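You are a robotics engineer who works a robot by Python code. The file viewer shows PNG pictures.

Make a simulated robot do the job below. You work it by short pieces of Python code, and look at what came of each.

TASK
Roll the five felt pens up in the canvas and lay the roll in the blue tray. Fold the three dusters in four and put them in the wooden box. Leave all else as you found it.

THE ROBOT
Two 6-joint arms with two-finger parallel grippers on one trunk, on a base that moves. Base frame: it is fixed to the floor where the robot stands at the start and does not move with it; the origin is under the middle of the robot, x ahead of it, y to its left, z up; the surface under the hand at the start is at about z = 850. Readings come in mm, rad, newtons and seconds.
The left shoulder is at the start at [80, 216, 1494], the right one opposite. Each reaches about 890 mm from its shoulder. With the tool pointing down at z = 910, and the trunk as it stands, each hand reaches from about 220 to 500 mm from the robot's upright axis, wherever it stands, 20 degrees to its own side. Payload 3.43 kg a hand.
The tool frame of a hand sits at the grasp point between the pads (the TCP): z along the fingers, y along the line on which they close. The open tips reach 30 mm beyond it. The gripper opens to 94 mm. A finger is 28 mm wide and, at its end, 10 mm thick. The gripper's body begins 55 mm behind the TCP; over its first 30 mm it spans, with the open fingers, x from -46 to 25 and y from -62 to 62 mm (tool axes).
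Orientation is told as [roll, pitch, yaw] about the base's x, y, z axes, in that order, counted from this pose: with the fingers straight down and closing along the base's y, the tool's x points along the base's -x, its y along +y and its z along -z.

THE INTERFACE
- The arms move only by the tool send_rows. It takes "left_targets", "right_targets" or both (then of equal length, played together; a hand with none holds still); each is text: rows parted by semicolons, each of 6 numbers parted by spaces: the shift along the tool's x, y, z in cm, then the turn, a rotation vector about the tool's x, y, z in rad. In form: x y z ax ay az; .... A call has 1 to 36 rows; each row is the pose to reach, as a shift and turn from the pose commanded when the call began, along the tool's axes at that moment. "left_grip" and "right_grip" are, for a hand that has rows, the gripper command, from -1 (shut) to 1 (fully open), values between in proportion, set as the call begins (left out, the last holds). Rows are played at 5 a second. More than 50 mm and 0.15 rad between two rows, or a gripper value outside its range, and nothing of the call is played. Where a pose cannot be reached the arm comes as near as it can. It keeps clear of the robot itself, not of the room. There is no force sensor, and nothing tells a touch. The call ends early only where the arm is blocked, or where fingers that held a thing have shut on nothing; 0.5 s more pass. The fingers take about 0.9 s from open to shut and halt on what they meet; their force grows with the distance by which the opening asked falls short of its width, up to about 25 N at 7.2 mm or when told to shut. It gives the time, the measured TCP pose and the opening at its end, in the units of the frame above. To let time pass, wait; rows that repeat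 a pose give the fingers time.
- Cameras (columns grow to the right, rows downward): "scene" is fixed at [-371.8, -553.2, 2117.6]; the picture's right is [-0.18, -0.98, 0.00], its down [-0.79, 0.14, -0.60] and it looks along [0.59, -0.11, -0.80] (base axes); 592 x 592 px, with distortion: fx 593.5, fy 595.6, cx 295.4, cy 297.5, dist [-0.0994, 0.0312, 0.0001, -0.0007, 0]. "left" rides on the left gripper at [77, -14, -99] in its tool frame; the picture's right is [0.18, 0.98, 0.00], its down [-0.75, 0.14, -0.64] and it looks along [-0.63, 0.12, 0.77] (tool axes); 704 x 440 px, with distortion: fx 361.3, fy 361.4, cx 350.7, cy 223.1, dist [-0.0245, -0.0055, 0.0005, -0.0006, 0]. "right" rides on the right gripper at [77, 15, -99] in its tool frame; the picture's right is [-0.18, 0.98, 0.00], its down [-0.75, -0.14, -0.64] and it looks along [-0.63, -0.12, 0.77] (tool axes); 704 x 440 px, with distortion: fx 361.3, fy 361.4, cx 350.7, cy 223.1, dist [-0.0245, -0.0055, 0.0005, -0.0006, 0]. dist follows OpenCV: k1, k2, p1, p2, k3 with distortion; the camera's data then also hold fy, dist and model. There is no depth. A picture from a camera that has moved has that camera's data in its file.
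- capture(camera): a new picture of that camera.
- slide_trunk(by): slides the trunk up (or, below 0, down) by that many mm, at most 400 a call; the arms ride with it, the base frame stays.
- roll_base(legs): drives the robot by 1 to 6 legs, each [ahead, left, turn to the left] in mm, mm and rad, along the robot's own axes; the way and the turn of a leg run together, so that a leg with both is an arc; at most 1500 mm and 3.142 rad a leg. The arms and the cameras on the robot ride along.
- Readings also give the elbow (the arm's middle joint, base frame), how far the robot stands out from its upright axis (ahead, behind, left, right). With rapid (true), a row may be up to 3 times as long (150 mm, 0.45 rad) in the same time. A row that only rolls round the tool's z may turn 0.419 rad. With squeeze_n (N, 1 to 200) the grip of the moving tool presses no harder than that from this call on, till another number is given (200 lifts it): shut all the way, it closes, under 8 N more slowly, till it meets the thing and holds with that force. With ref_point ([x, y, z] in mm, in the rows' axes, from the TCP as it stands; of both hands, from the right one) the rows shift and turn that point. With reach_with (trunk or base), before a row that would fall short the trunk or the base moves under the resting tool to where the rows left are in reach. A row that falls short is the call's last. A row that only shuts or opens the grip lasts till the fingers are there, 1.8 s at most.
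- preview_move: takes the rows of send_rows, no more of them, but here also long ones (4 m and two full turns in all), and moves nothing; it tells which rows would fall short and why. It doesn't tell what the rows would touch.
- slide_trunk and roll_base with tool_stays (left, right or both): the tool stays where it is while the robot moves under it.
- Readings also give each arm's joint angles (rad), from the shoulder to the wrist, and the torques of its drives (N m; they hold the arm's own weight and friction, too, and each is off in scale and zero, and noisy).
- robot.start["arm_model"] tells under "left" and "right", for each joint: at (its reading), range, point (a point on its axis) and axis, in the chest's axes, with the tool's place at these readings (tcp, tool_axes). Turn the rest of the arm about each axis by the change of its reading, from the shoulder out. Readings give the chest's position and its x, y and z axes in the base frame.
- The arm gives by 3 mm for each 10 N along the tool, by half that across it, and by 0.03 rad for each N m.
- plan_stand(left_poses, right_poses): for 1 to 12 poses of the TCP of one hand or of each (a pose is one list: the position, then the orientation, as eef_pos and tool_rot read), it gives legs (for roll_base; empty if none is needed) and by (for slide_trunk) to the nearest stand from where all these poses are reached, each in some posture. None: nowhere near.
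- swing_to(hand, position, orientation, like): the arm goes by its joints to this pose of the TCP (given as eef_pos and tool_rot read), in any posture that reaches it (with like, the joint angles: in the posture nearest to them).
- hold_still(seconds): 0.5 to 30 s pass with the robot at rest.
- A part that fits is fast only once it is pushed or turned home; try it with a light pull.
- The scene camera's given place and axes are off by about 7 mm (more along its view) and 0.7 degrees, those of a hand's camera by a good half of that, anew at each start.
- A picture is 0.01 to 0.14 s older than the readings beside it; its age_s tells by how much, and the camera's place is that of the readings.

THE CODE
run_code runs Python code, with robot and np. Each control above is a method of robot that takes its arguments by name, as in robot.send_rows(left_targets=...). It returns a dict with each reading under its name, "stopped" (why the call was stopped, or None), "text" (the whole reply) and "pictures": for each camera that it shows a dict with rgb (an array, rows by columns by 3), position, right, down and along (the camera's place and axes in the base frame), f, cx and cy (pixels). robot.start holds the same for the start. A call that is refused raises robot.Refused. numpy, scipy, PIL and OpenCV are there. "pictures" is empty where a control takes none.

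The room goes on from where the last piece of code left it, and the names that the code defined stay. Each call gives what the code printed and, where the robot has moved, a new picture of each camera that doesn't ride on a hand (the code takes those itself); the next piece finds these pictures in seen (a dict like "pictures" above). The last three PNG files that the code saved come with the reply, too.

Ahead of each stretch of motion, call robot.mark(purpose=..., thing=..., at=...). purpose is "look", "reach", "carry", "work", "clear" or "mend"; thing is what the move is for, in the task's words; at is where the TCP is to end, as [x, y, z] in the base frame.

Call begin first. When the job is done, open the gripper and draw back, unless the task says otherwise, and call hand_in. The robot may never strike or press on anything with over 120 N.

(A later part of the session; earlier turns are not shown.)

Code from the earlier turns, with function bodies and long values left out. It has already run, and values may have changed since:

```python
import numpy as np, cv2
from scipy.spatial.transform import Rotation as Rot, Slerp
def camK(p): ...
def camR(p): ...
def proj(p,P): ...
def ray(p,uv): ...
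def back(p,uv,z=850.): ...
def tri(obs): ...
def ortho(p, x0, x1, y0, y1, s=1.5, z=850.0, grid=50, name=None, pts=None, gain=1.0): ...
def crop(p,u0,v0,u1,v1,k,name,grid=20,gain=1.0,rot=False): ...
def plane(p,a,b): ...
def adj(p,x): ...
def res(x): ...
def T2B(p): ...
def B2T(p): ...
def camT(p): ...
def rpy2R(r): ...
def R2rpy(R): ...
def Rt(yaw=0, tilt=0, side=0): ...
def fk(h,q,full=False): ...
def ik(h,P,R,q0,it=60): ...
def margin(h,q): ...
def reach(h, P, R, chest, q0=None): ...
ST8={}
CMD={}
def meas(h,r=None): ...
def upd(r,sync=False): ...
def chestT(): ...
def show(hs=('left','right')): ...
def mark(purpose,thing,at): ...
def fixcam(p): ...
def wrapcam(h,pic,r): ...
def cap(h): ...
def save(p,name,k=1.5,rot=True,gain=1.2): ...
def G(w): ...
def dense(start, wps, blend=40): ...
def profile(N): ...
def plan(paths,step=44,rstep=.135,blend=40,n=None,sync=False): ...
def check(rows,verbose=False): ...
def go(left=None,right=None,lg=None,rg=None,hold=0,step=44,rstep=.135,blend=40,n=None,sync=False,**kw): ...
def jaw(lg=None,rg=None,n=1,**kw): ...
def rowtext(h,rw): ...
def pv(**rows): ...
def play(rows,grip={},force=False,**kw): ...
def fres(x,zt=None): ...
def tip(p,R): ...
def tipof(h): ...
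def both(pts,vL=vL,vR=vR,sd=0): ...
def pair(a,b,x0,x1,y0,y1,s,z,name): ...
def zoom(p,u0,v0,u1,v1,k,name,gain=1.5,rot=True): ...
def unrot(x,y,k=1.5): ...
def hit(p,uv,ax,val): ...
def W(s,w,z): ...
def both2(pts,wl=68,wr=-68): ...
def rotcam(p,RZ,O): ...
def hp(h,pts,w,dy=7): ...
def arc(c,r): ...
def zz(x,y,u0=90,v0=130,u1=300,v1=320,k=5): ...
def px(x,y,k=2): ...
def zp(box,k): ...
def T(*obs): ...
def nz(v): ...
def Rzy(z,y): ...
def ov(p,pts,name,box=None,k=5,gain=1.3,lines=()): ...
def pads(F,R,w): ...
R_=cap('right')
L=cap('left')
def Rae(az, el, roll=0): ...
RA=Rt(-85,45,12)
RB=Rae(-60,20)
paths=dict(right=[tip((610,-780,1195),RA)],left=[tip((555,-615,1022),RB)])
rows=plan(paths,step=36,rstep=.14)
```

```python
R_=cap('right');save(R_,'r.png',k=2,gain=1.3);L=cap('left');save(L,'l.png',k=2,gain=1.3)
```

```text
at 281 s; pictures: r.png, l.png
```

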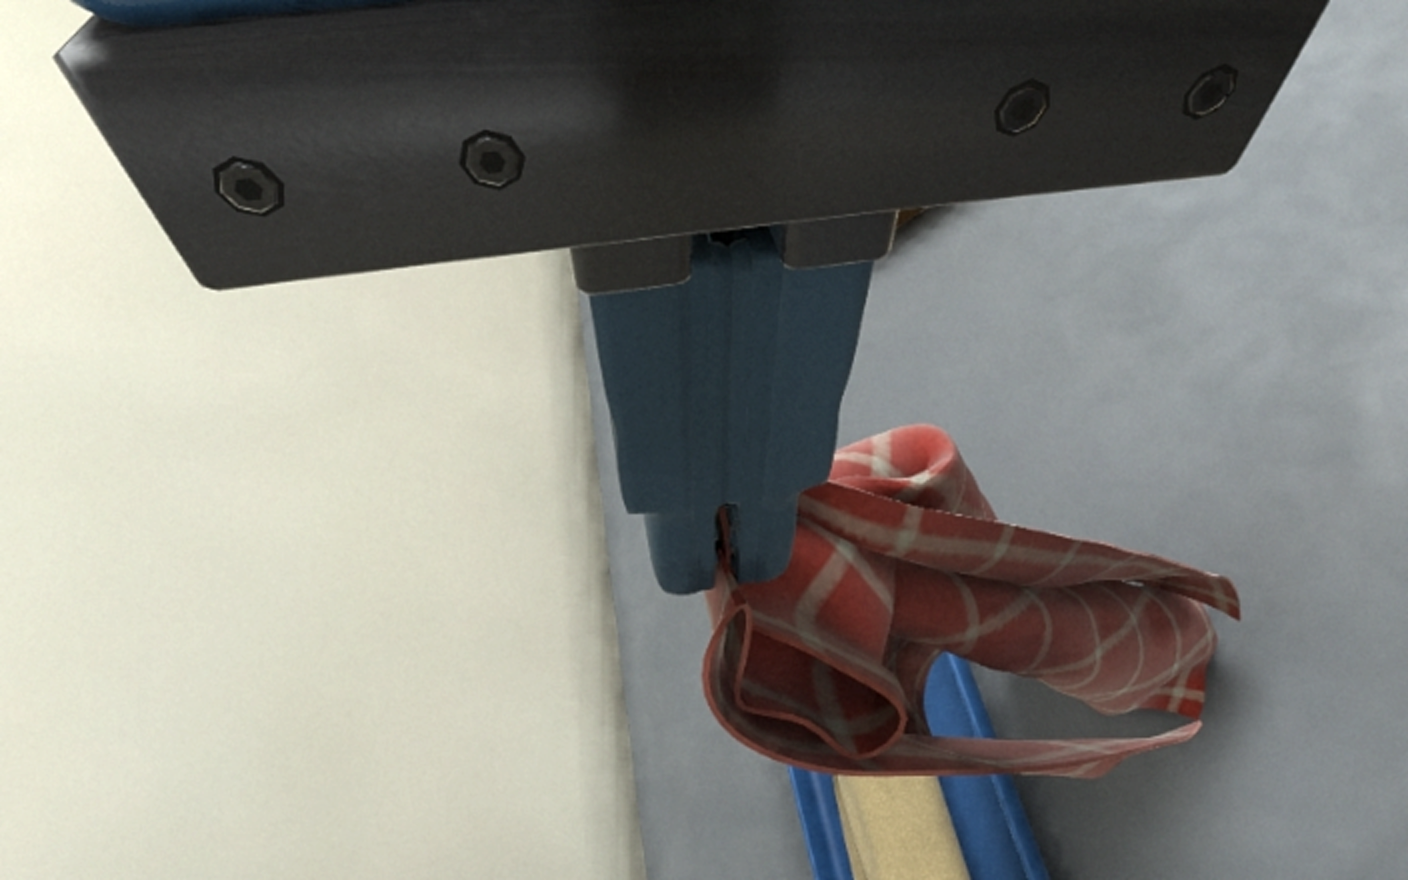

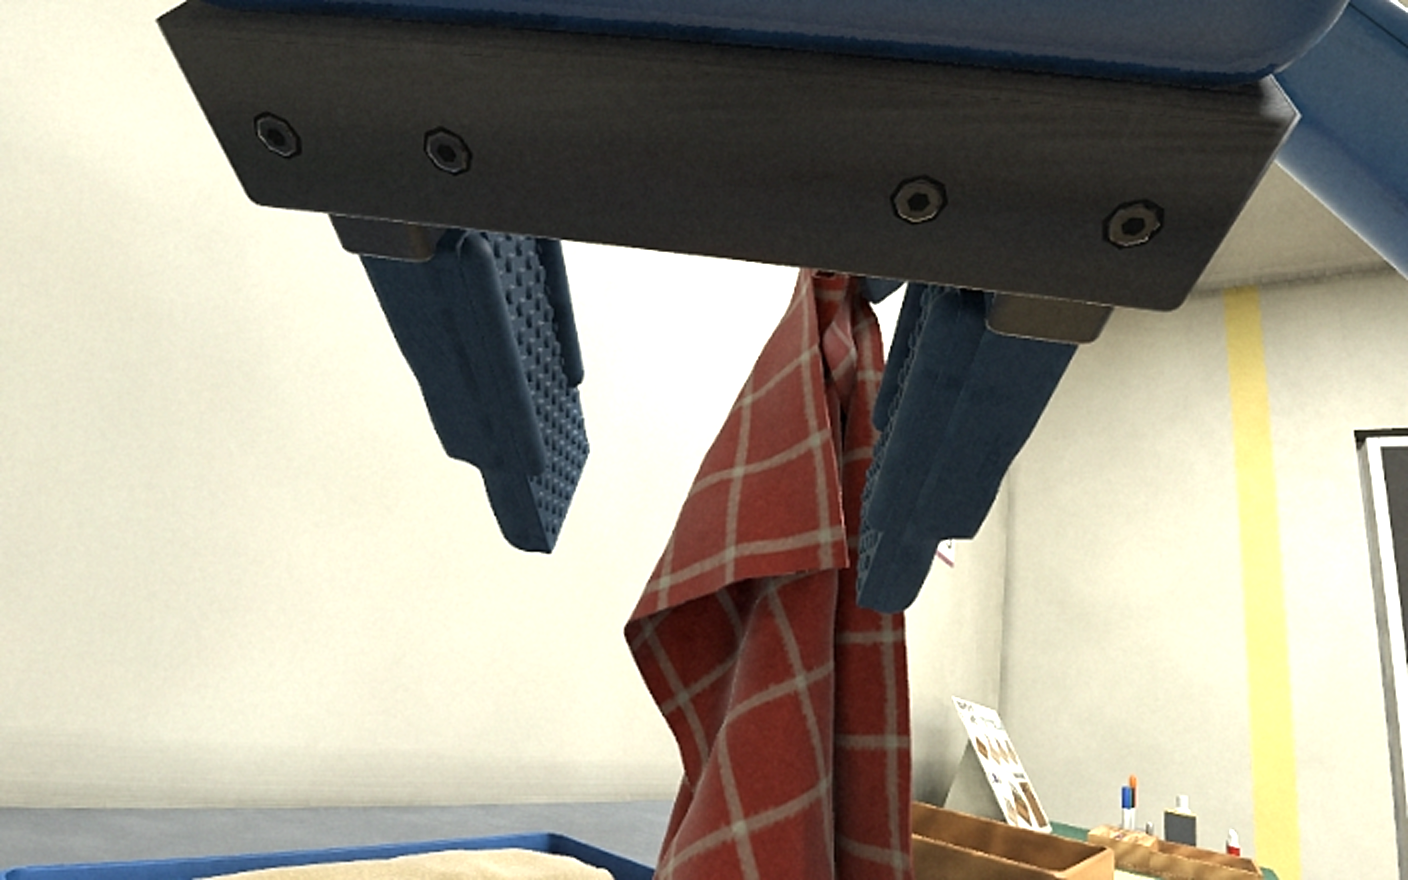

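```python
Ld,Rd=L,R_
print('C4',T((L,px(848,567)),(R_,px(1103,778))))
print('C4?',T((L,px(848,567)),(R_,px(1200,730))))
print('bend',T((L,px(625,628)),(R_,px(1200,725))))
zoom(R_,60,30,380,250,4,'a.png',gain=1.6)
zoom(L,230,60,420,320,4,'b.png',gain=1.8)
```

```text
C4 (array([ 588.8, -726.3, 1042.9]), array([15.8, 15.8]))
C4? (array([ 573.1, -726.9, 1037.4]), array([0.7, 0.7]))
bend (array([ 606.3, -706.6,  998.6]), array([33.5, 33.5]))
at 281 s; pictures: a.png, b.png
```

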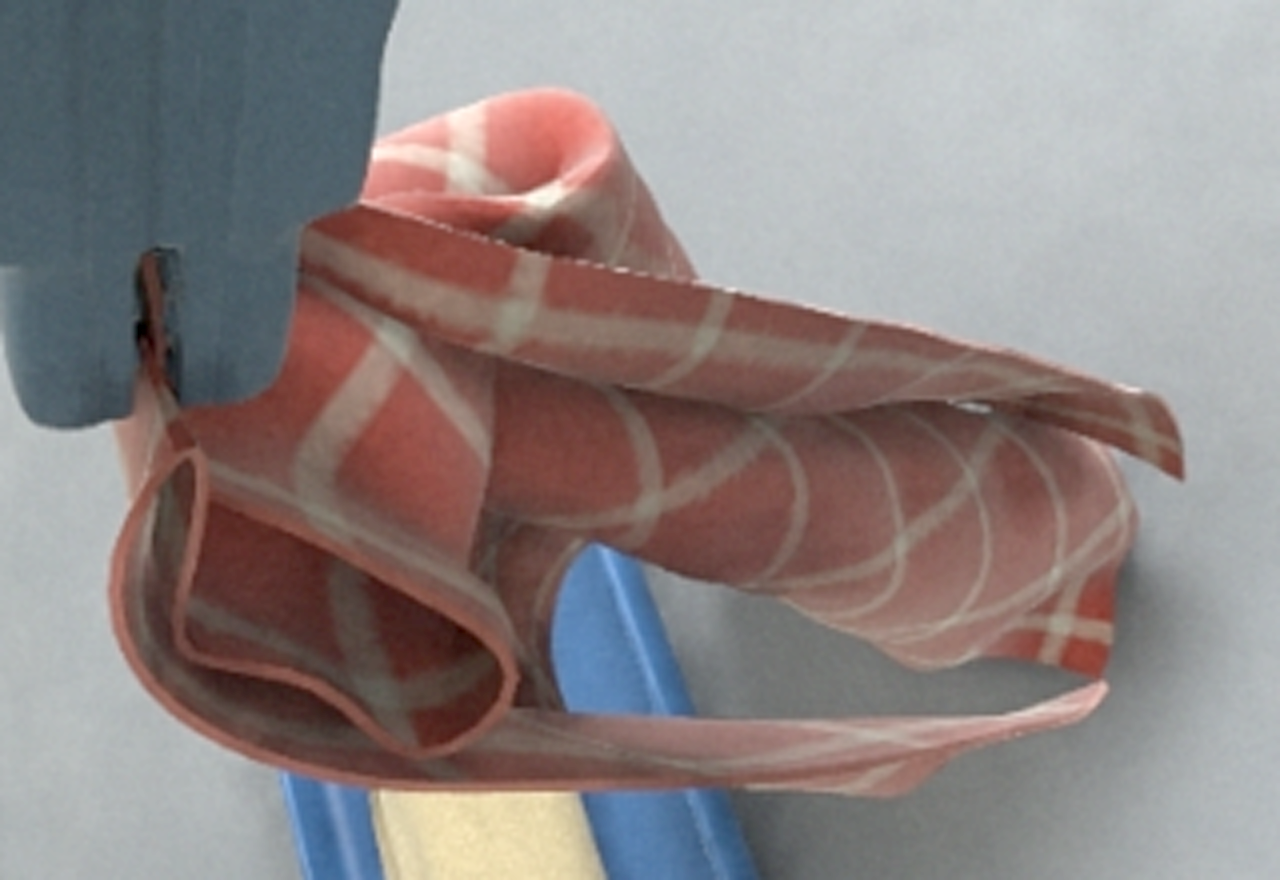

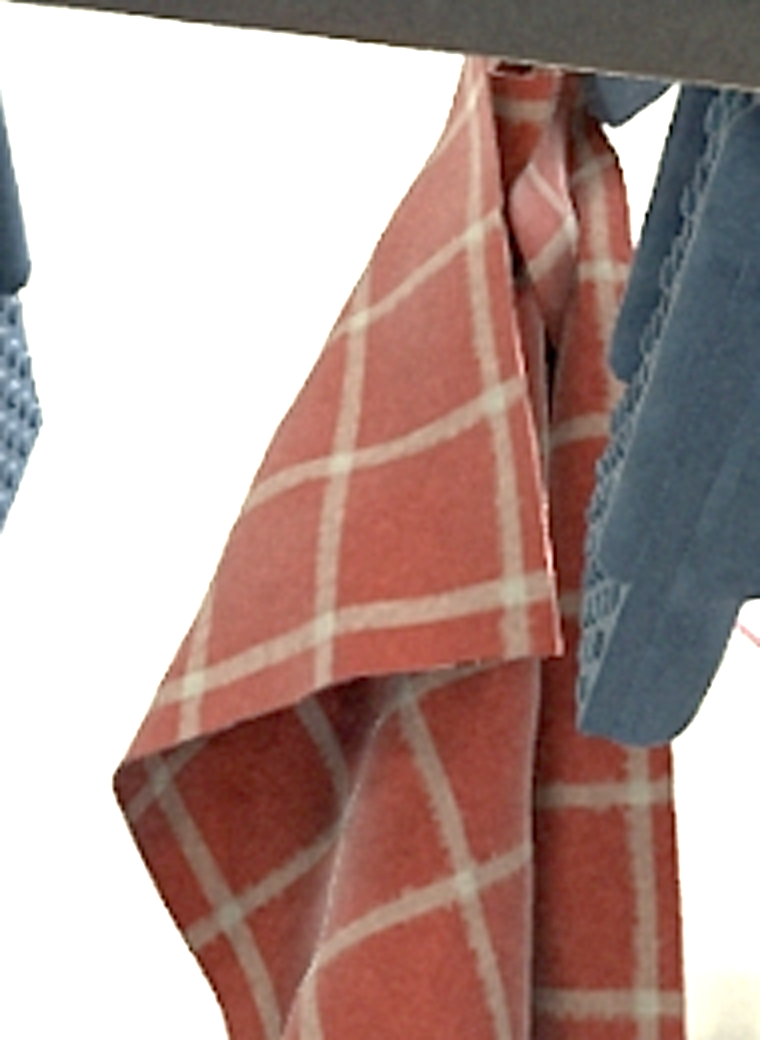

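```python
def epi(pa,uva,pb,poly):
    poly=np.array(poly,float);t=np.linspace(0,len(poly)-1,200)
    pts=np.c_[np.interp(t,np.arange(len(poly)),poly[:,0]),np.interp(t,np.arange(len(poly)),poly[:,1])]
    o=[tri([(pa,uva),(pb,q)]) for q in pts];i=int(np.argmin([r[1][0] for r in o]));return o[i][0].round(1),round(o[i][1][0],1)
za=zp((60,30,380,250),4);zb=zp((230,60,420,320),4)
low=[za(*q) for q in[(1106,688),(1085,718),(945,757),(905,795),(750,790)]]
print('C4',T((L,zb(562,656)),(R_,za(1106,690))))
for q in[(440,672),(322,686),(190,738),(115,775)]: print('low',epi(L,zb(*q),R_,low))
ver=[za(*q) for q in[(1106,685),(1000,715),(850,720),(700,717),(510,707)]]
ver2=[za(*q) for q in[(1106,690),(945,757),(700,785),(400,785),(280,770),(150,690),(110,590)]]
for q in[(553,575),(520,380),(497,215)]: print('ver',epi(L,zb(*q),R_,ver),epi(L,zb(*q),R_,ver2))
print('C1',back(R_,za(1183,478),900).round(),back(R_,za(1105,675),851).round(),R_['position'].round())
```

```text
C4 (array([ 572.8, -728. , 1037.3]), array([0.2, 0.2]))
low (array([ 594. , -723.9, 1032.1]), 0.1)
low (array([ 616.6, -720.8, 1027.2]), 0.0)
low (array([ 641.9, -722.3, 1013.8]), 3.4)
low (array([ 650.1, -719.1, 1003.1]), 8.1)
ver (array([ 576.2, -728.1, 1051.9]), 0.0) (array([ 575.8, -727. , 1051.6]), 0.2)
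ver (array([ 588.5, -729.7, 1091.2]), 0.0) (array([ 585.7, -724.2, 1088.8]), 0.1)
ver (array([ 601.4, -734.7, 1131.7]), 0.0) (array([ 596.8, -726.4, 1126.8]), 0.0)
C1 [ 565. -767.  900.] [ 605. -732.  851.] [ 525. -726. 1301.]
at 281 s; pictures: none, as the robot has not moved
```

```python
C4=np.array([572.8,-728,1037.3]);e1=nz([44,7,-10]);e2=nz([13,2,51])
for az in (-30,-20,-10):
    Rq=Rae(az,17);Fq=C4+10*e1+10*e2+10*Rq[:,2]
    rows=plan(dict(left=[tip(Fq-55*Rq[:,2]+[0,10,0],Rq),tip(Fq,Rq)]));print(az,check(rows,True),pv(**rows),reach('left',*tip(Fq,Rq),chestT()[0],ST8['left_joint angles']))
```

```text
left 7 rows; margin 0.52 jump 0.49 end [-0.44 -0.32  0.    1.92  0.26 -0.34 -0.28]
-30 True every row is in reach (array([-0.43, -0.32,  0.  ,  1.92,  0.26, -0.34, -0.28]), 0.0, 0.64, array([ 109., -485., 1138.]))
left 8 rows; margin 0.5 jump 0.86 end [-0.59 -0.31  0.    1.91 -0.61 -0.4   0.64]
-20 True every row is in reach (array([-0.59, -0.31,  0.  ,  1.92, -0.61, -0.4 ,  0.65]), 0.0, 0.65, array([ 118., -476., 1137.]))
left 9 rows; margin 0.5 jump 0.91 end [-0.73 -0.27  0.    1.88 -0.99 -0.64  1.07]
-10 True every row is in reach (array([-0.73, -0.27,  0.  ,  1.89, -1.  , -0.64,  1.07]), 0.0, 0.68, array([ 135., -477., 1135.]))
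at 281 s; pictures: scene
```

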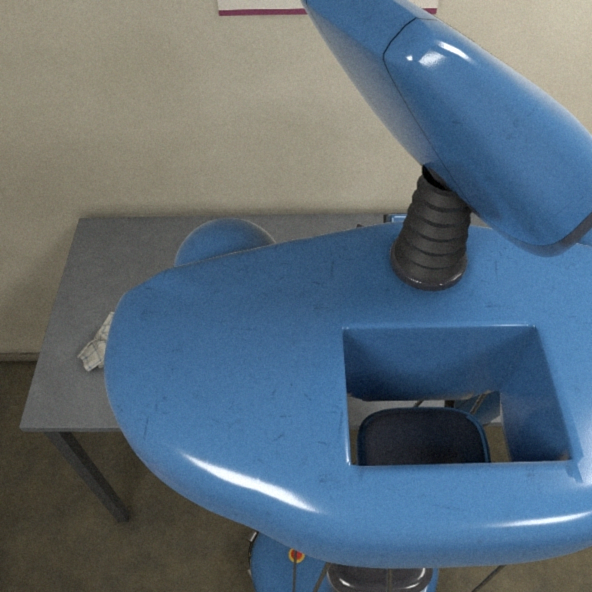

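```python
Rq=Rae(-22,26);Fq=C4+10*e1+11*e2+11*Rq[:,2]
mark('reach','red duster',tip(Fq,Rq)[0])
pre=Fq-45*nz(Rq[:,2]+e1)
rows=plan(dict(left=[tip(pre+[-15,45,0],Rae(-35,24)),tip(pre,Rq)]),rstep=.09);print(check(rows,True),pv(**rows))
play(rows,{'left':32});show(['left'])
L=cap('left');ov(L,[C4],'a.png',(200,30,500,290),3.5,1.8,pads(Fq,Rq,32))
R_=cap('right');ov(R_,[C4],'b.png',(0,0,380,250),3.3,1.6,pads(Fq,Rq,32))
```

```text
left 9 rows; margin 0.42 jump 0.48 end [-0.64 -0.38  0.    2.12 -0.36 -0.66  0.4 ]
True every row is in reach
left 9 rows; margin 0.42 jump 0.48 end [-0.64 -0.38  0.    2.12 -0.36 -0.66  0.4 ]
left at [ 527.6 -715.7 1069.4] err [ 0.3 -0.3 -0.1] [ 0.     0.    -0.002] w 32.1 q [-0.63 -0.38  0.    2.12 -0.36 -0.66  0.4 ]
t 283.0 stopped None chest [ 101.7 -734.1 1493.4]
at 283 s; pictures: scene, a.png, b.png
```

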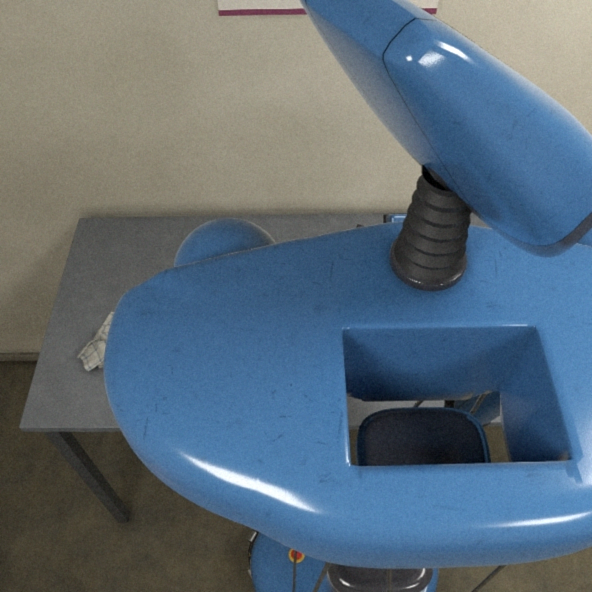

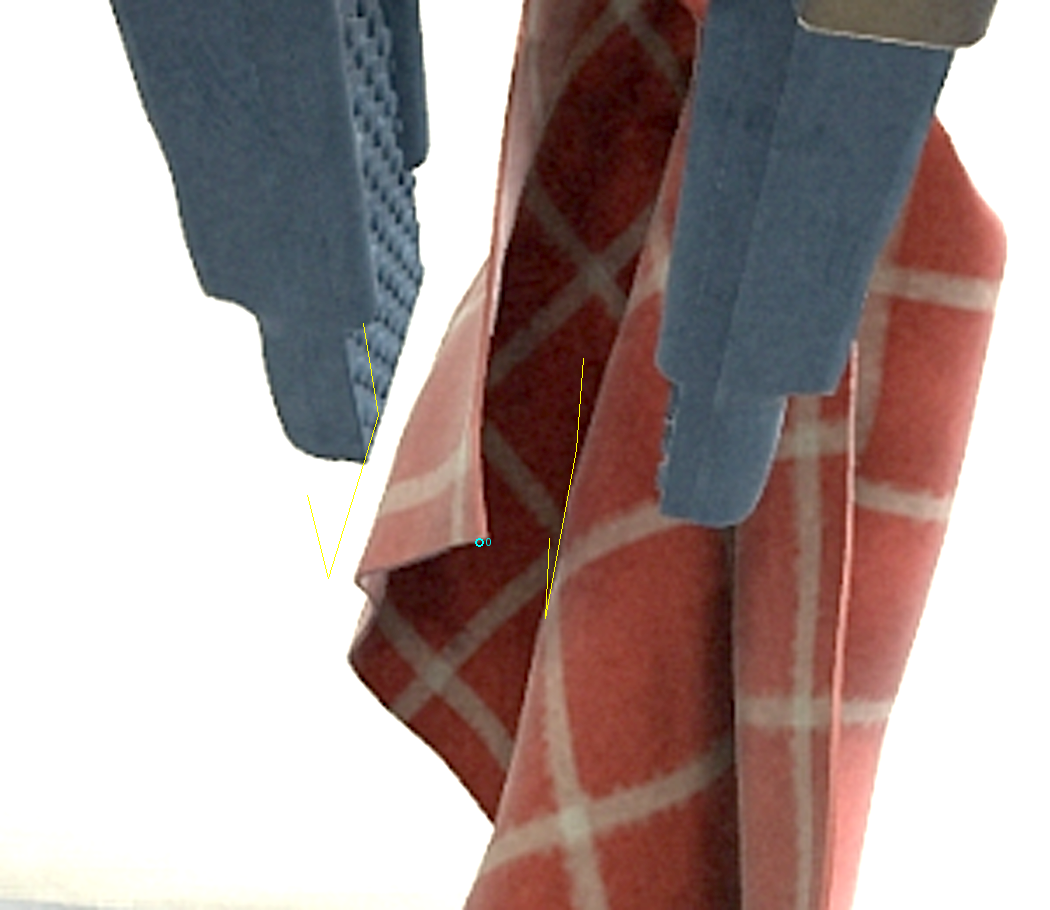

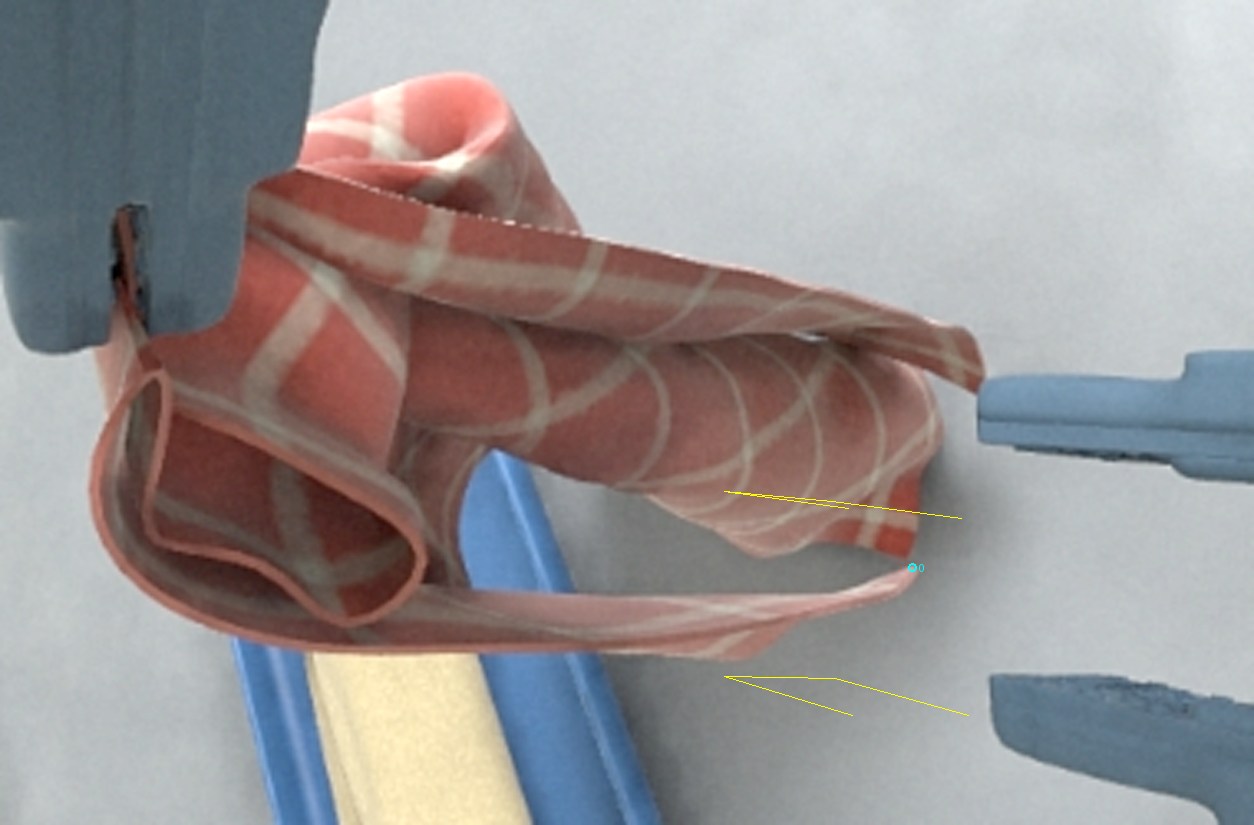

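```python
Fq2=Fq+[0.5,4,0]
go(left=[tip(Fq2,Rq)],lg=25,step=16)
L=cap('left');ov(L,[C4],'a.png',(200,30,500,290),3.5,1.8)
jaw(lg=0,squeeze_n=25);show()
L=cap('left');ov(L,[C4],'c.png',(200,30,500,290),3.5,1.8)
R_=cap('right');ov(R_,[C4],'b.png',(0,0,380,250),3.3,1.6)
```

```text
left at [ 570.1 -715.6 1054.2] err [0.3 0.1 0.1] [-0.002 -0.002 -0.004] w 1.9 q [-0.53 -0.28  0.    2.   -0.23 -0.61  0.25]
right at [ 590.4 -785.1 1216.5] err [1.5 0.6 0.9] [-0.006 -0.     0.002] w 2.9 q [-0.44  0.07  0.    2.38 -0.14 -1.66  1.86]
t 285.2 stopped None chest [ 101.7 -734.  1493.4]
at 285 s; pictures: scene, a.png, c.png, b.png
```

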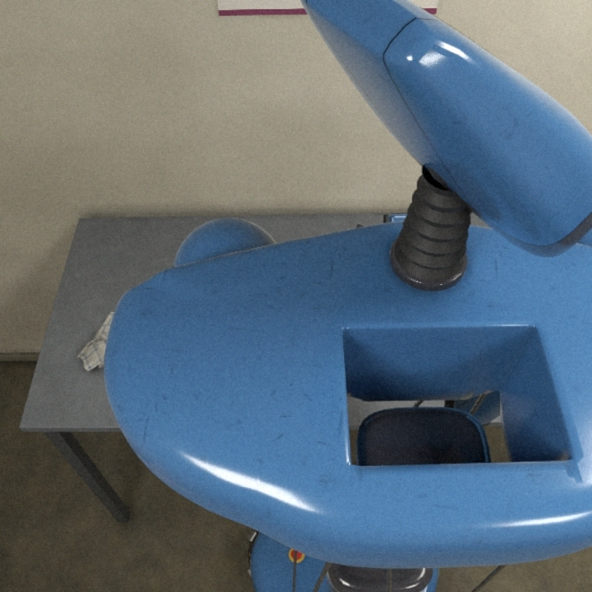

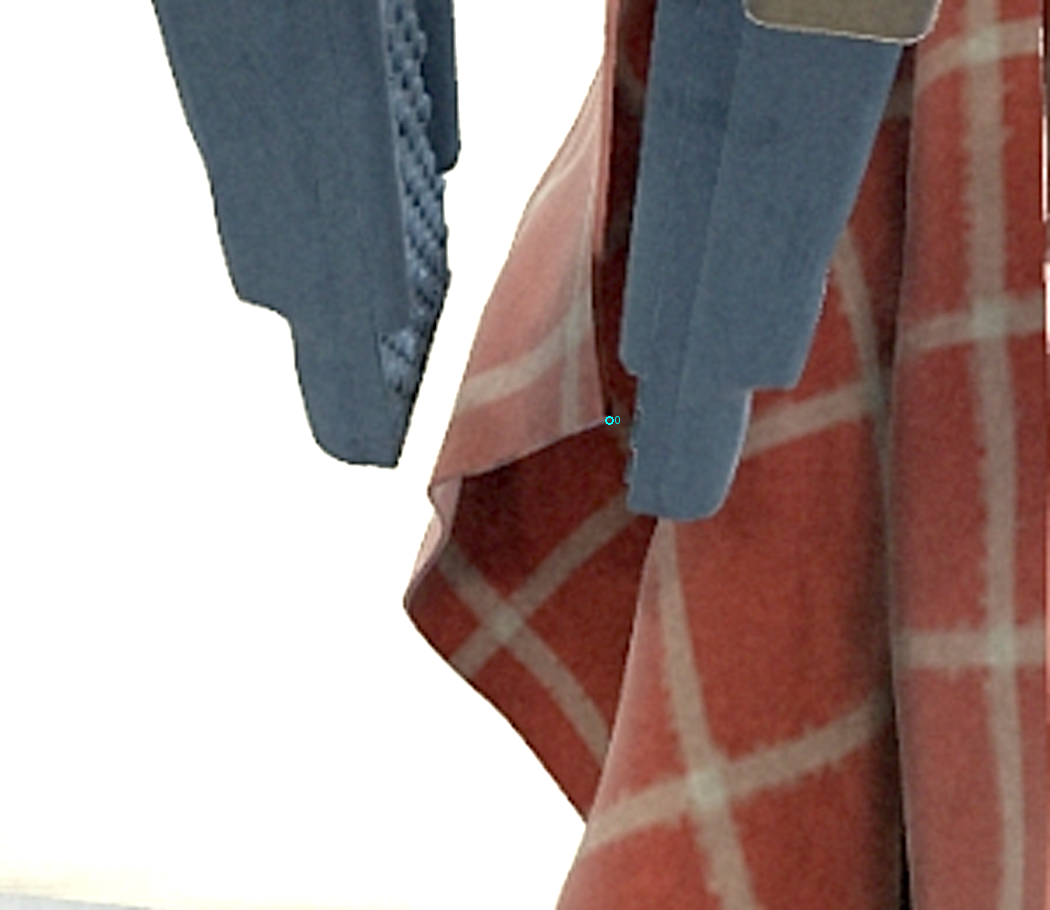

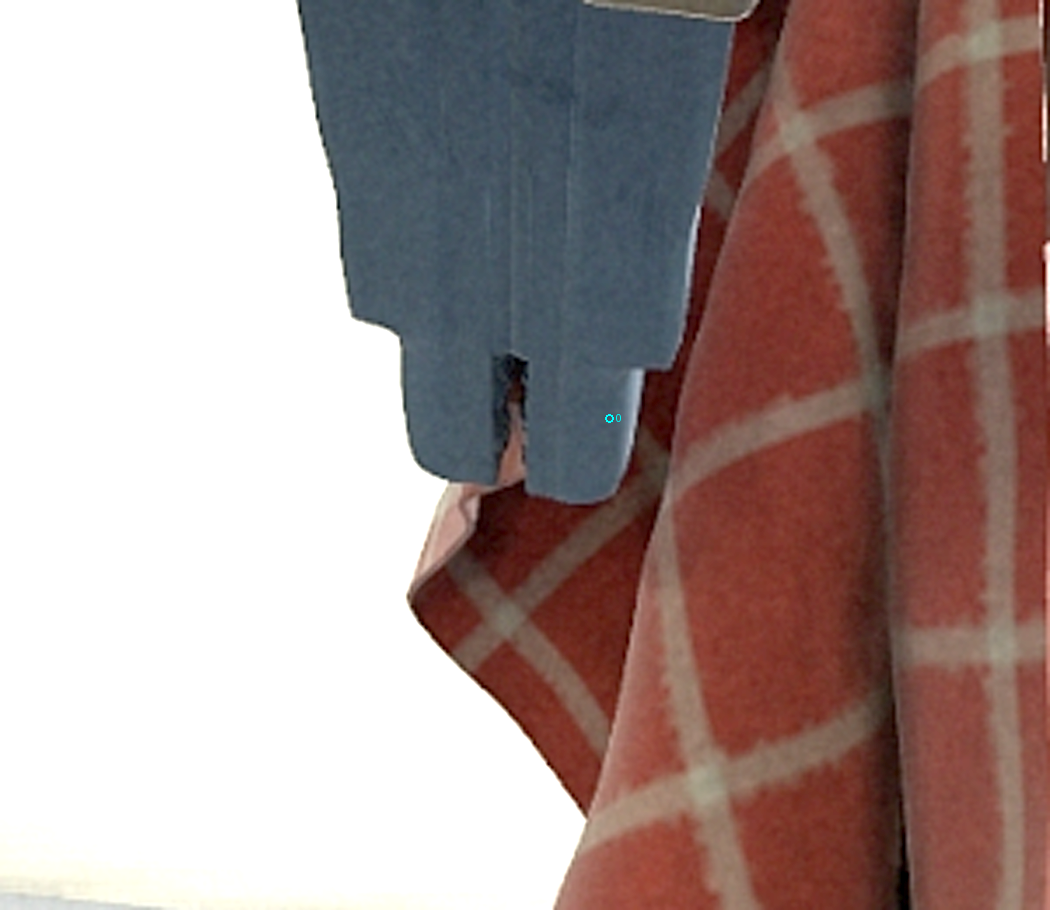

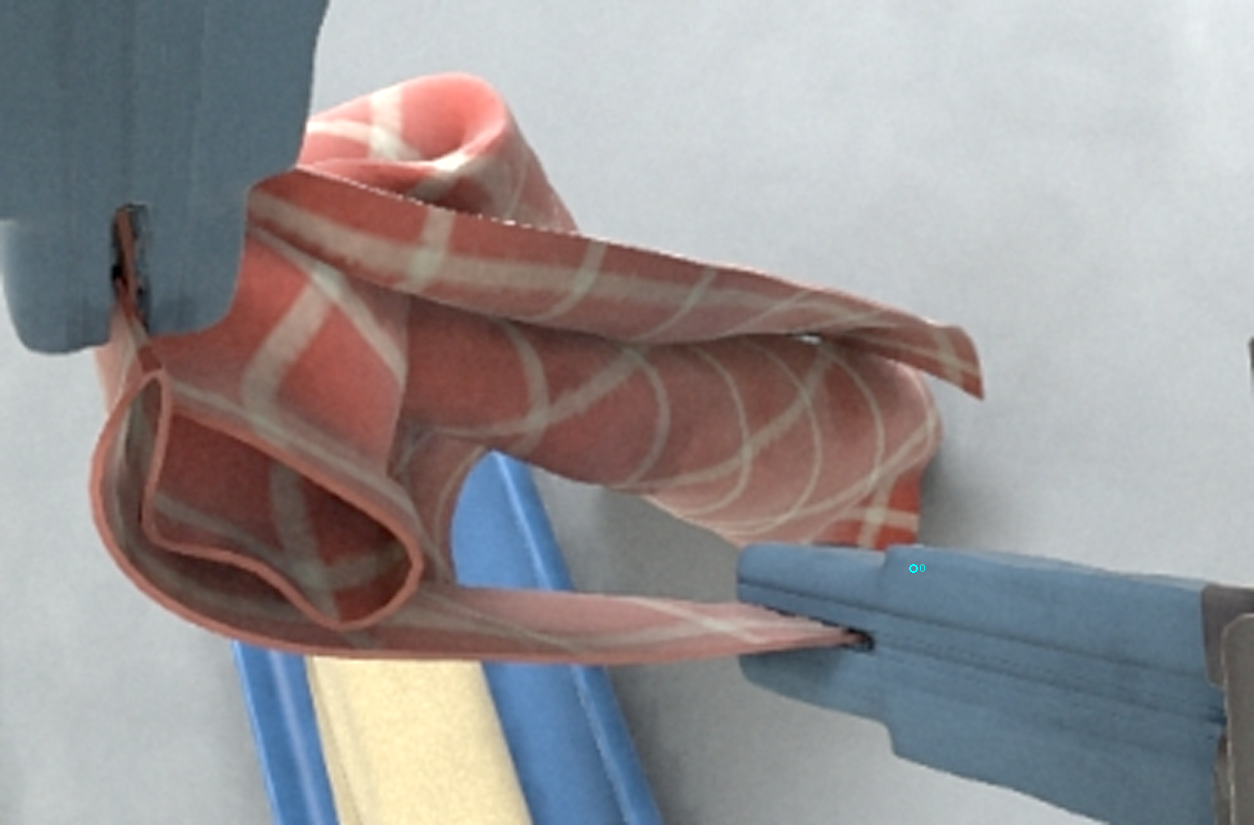

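```python
def tp(h):
    P,R=CMD[h];return P+30*R[:,2]
print(np.linalg.norm(tp('left')-tp('right')))
RLh=Rt(-90,45,-20);RRh=Rt(-88,45,12)
mark('work','red duster',tip((610,-640,1190),RLh)[0])
Rm=Slerp([0,1],Rot.from_matrix([Rq,RLh]))(0.5).as_matrix()
paths=dict(left=[tip((603,-660,1085),Rm),tip((610,-640,1185),RLh)],right=[tip((610,-790,1195),RRh),tip((610,-812,1195),RRh)])
rows=plan(paths,step=30,rstep=.13,sync=True);print(check(rows,True),pv(**rows))
print([round(np.linalg.norm(a[0]+30*a[1][:,2]-b[0]-30*b[1][:,2])) for a,b in zip(rows['left'],rows['right'])])
try: play(rows)
except RuntimeError as e: print(e)
show()
R_=cap('right');save(R_,'r.png',k=2,gain=1.3);L=cap('left');save(L,'l.png',k=2,gain=1.3)
```

```text
164.0363249867942
left 11 rows; margin 0.15 jump 0.25 end [-0.19 -0.02  0.    2.42  0.18 -1.55 -1.31]
right 11 rows; margin 0.14 jump 0.02 end [-0.34  0.04  0.    2.42 -0.06 -1.65  1.85]
True every row is in reach
[162, 160, 160, 162, 164, 166, 169, 167, 168, 170, 172]
left at [ 589.2 -630.8 1205.2] err [-0.  -0.1  0.6] [-0.002 -0.002  0.004] w 1.9 q [-0.19 -0.02  0.    2.42  0.17 -1.55 -1.31]
right at [ 590.3 -817.2 1216.8] err [1.4 0.4 1.2] [-0.002 -0.001  0.006] w 2.9 q [-0.34  0.04  0.    2.42 -0.06 -1.65  1.84]
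t 288.0 stopped None chest [ 101.8 -734.1 1493.4]
at 290 s; pictures: scene, r.png, l.png
```

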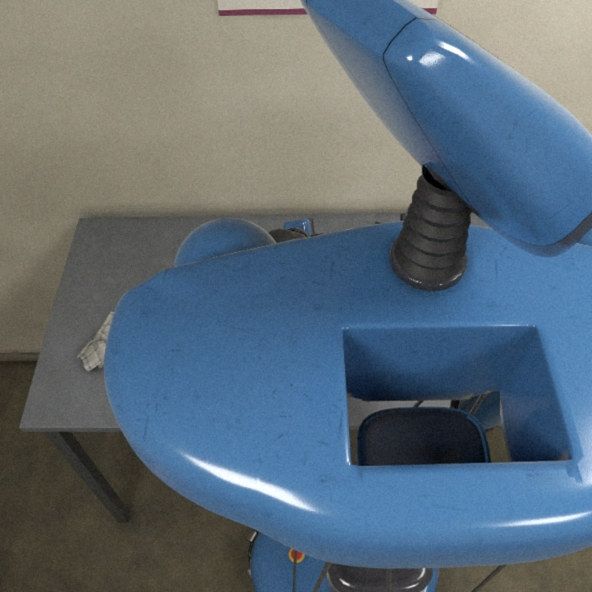

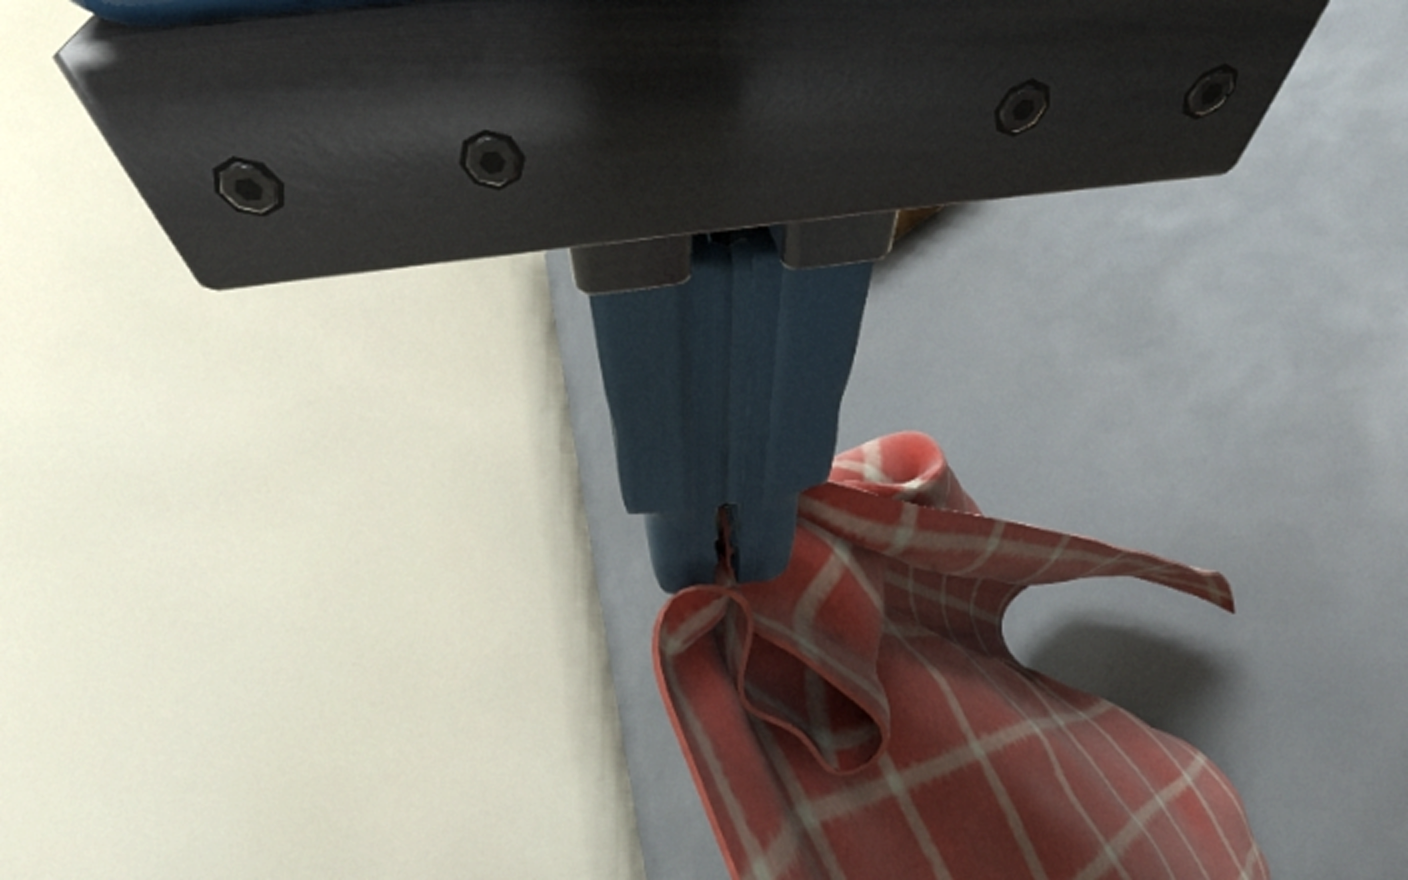

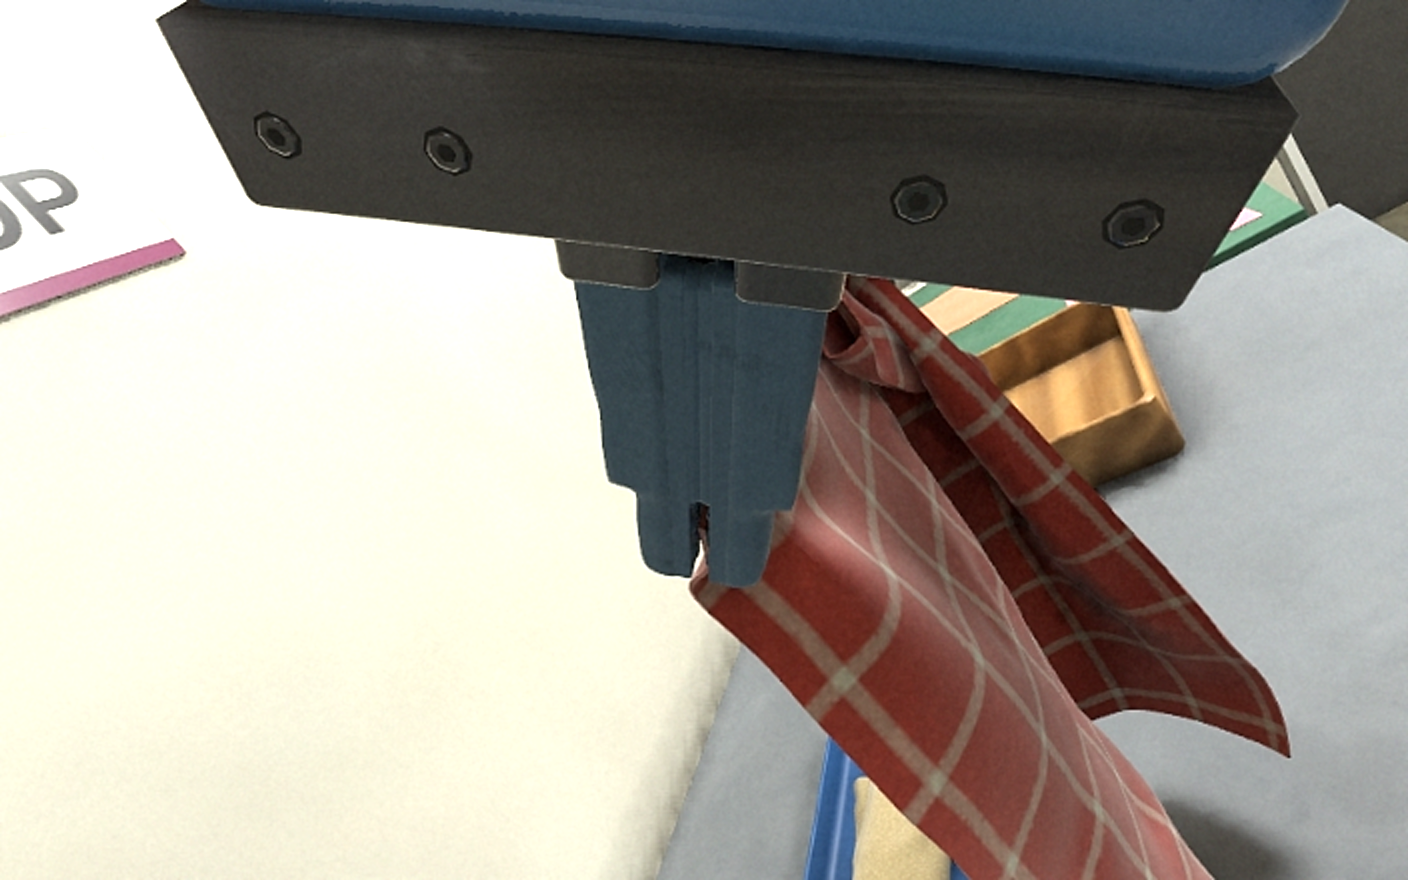

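```python
def sep():
    a=meas('left');b=meas('right');return np.linalg.norm(a[0]+30*a[1][:,2]-b[0]-30*b[1][:,2])
def cmdsep(): return np.linalg.norm(tp('left')-tp('right'))
try:
  go(left=[(CMD['left'][0]+[0,7,1],None)],right=[(CMD['right'][0]+[0,-7,0],None)],n=3)
except RuntimeError as e: print(e)
show();print(cmdsep(),sep())
R_=cap('right');zoom(R_,60,0,420,250,3.5,'a.png',gain=1.6)
```

```text
left at [ 589.3 -624.5 1205.5] err [ 0.1 -0.8 -0.1] [-0.004 -0.002  0.004] w 1.9 q [-0.17 -0.03  0.    2.42  0.19 -1.55 -1.32]
right at [ 590.3 -823.6 1216.8] err [1.3 1.  1.2] [-0.001 -0.003  0.007] w 2.9 q [-0.31  0.04  0.    2.43 -0.04 -1.65  1.83]
t 291.2 stopped None chest [ 101.7 -734.  1493.4]
186.21761463406193 184.40780957734881
at 292 s; pictures: scene, a.png
```

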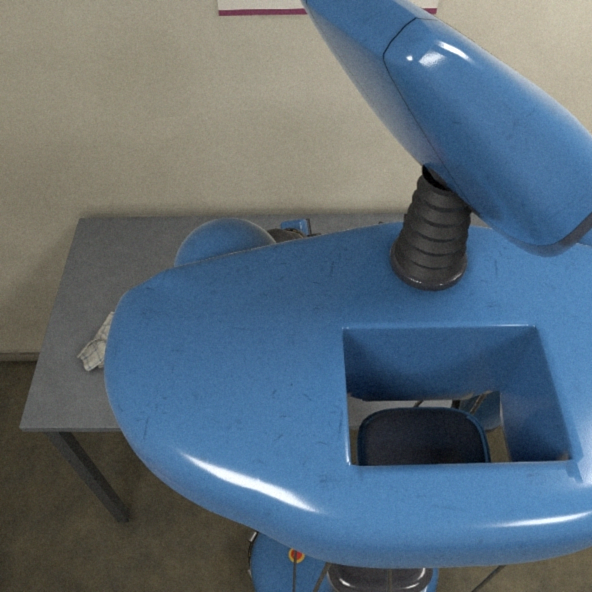

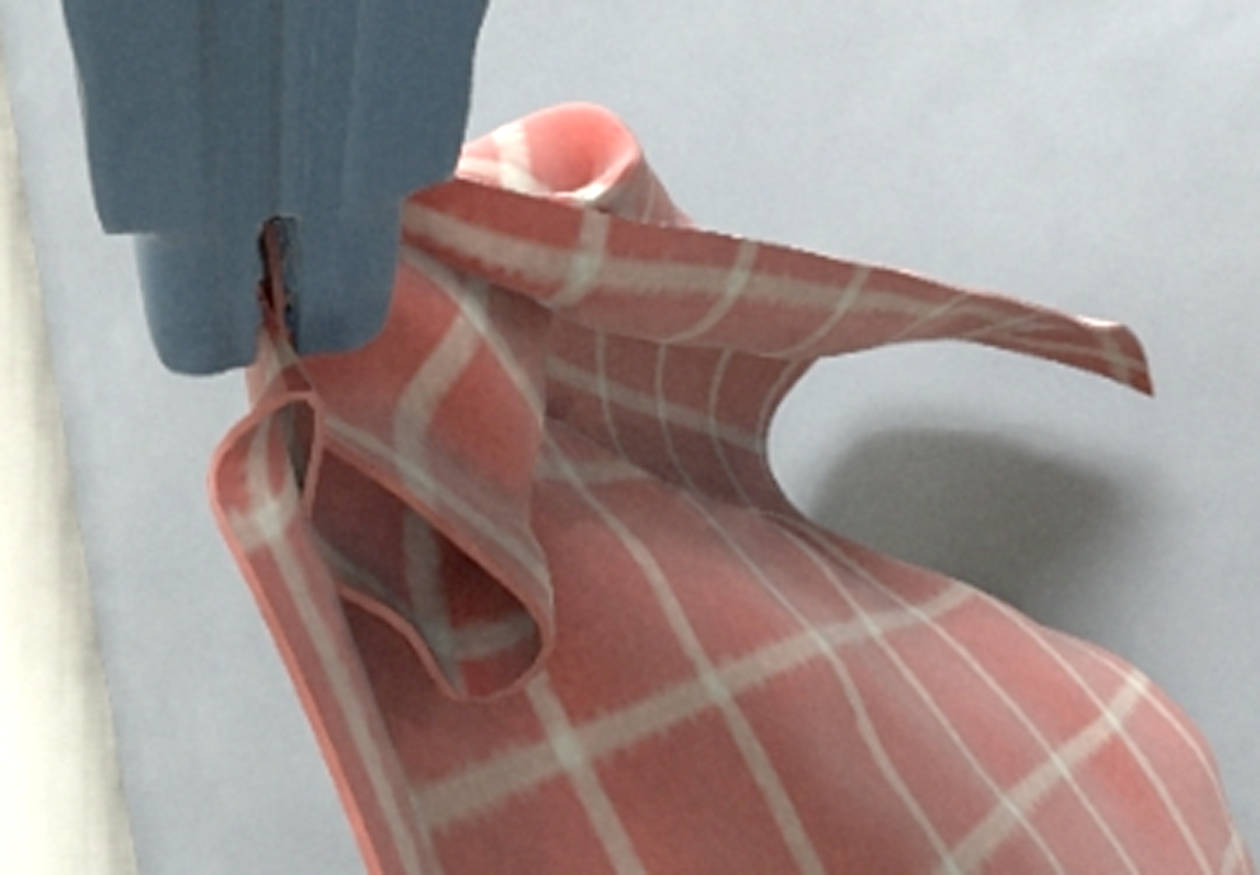

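```python
try:
  go(left=[(CMD['left'][0]+[0,6,1],None)],right=[(CMD['right'][0]+[0,-6,0],None)],n=3)
except RuntimeError as e: print(e)
show();print(cmdsep(),sep())
R_=cap('right');zoom(R_,60,0,420,250,3.5,'a.png',gain=1.6)
L=cap('left');zoom(L,100,0,460,320,3,'b.png',gain=1.6)
```

```text
left at [ 589.2 -620.3 1206.4] err [ 0.  -2.5 -0.2] [-0.002 -0.004 -0.004] w 1.9 q [-0.15 -0.02  0.    2.43  0.21 -1.56 -1.34]
right at [ 590.7 -827.  1216.6] err [1.7 3.6 1. ] [ 0.006 -0.002  0.017] w 2.9 q [-0.29  0.03  0.    2.43 -0.01 -1.65  1.81]
t 292.8 stopped None chest [ 101.6 -734.  1493.4]
198.16155025635018 191.48925952753234
at 294 s; pictures: scene, a.png, b.png
```

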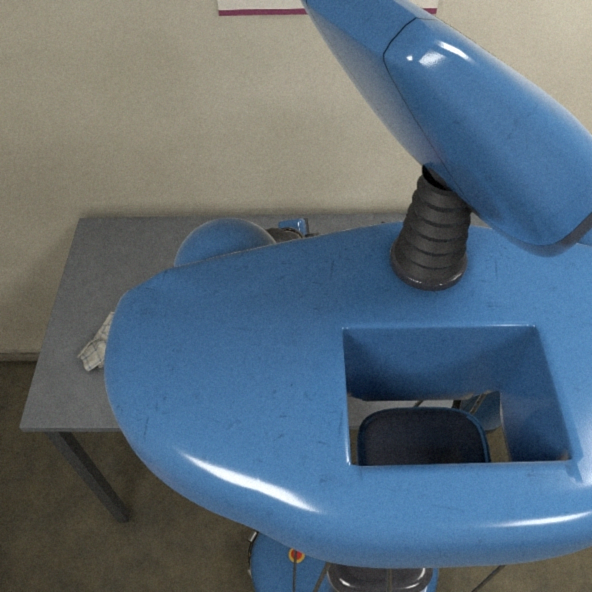

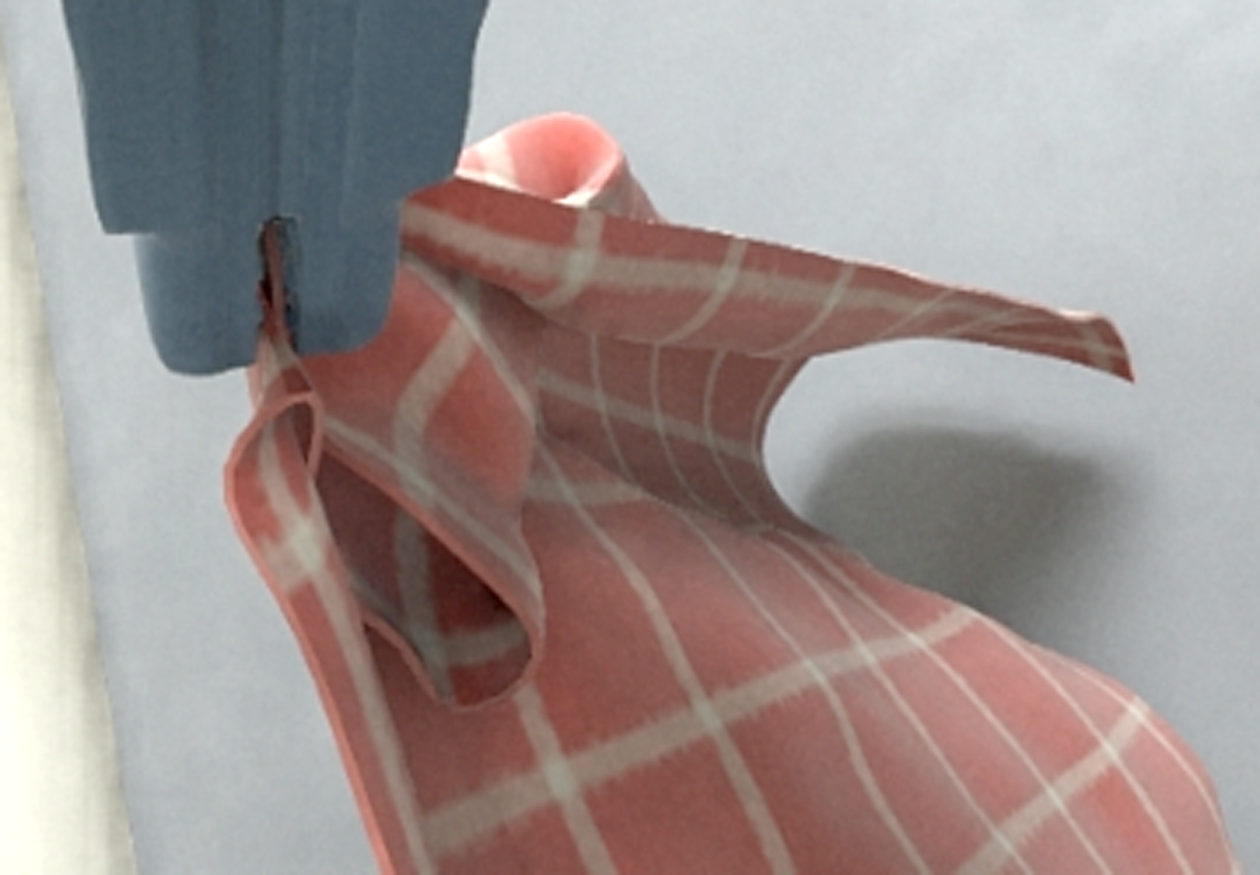

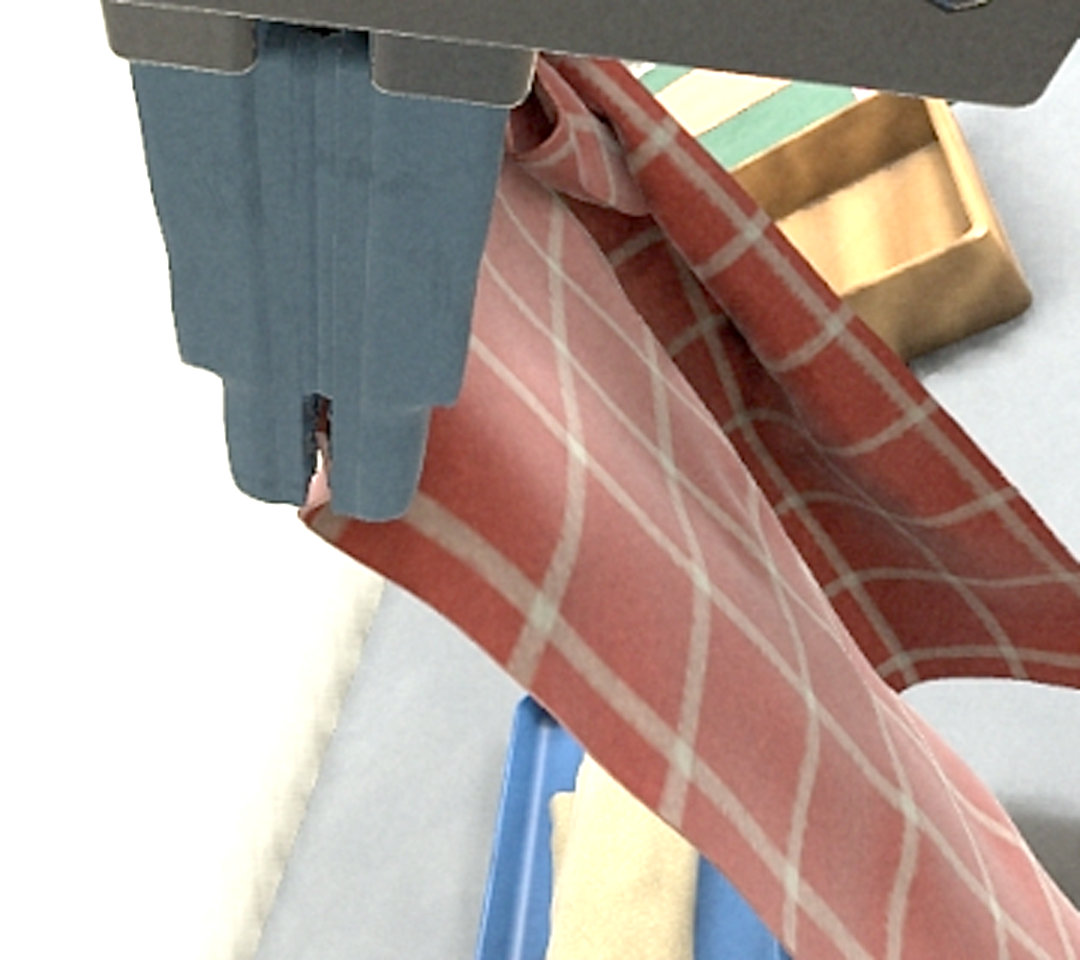

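```python
try:
  go(right=[(CMD['right'][0]+[0,-5,0],None)],rg=0,n=3,squeeze_n=4)
except RuntimeError as e: print(e)
show();print(cmdsep(),sep())
R_=cap('right');zoom(R_,60,0,420,250,3.5,'a.png',gain=1.6)
```

```text
left at [ 588.9 -618.9 1206.8] err [-0.3 -1.1  0.2] [ 0.001 -0.002 -0.002] w 1.9 q [-0.14 -0.02  0.    2.43  0.21 -1.56 -1.34]
right at [ 590.8 -833.7 1216.8] err [1.9 2.  1.2] [ 0.001 -0.003  0.005] w 2.7 q [-0.28  0.03  0.    2.44 -0.01 -1.65  1.81]
t 299.5 stopped None chest [ 101.7 -734.1 1493.4]
203.15757431117353 199.97879515007716
at 300 s; pictures: scene, a.png
```

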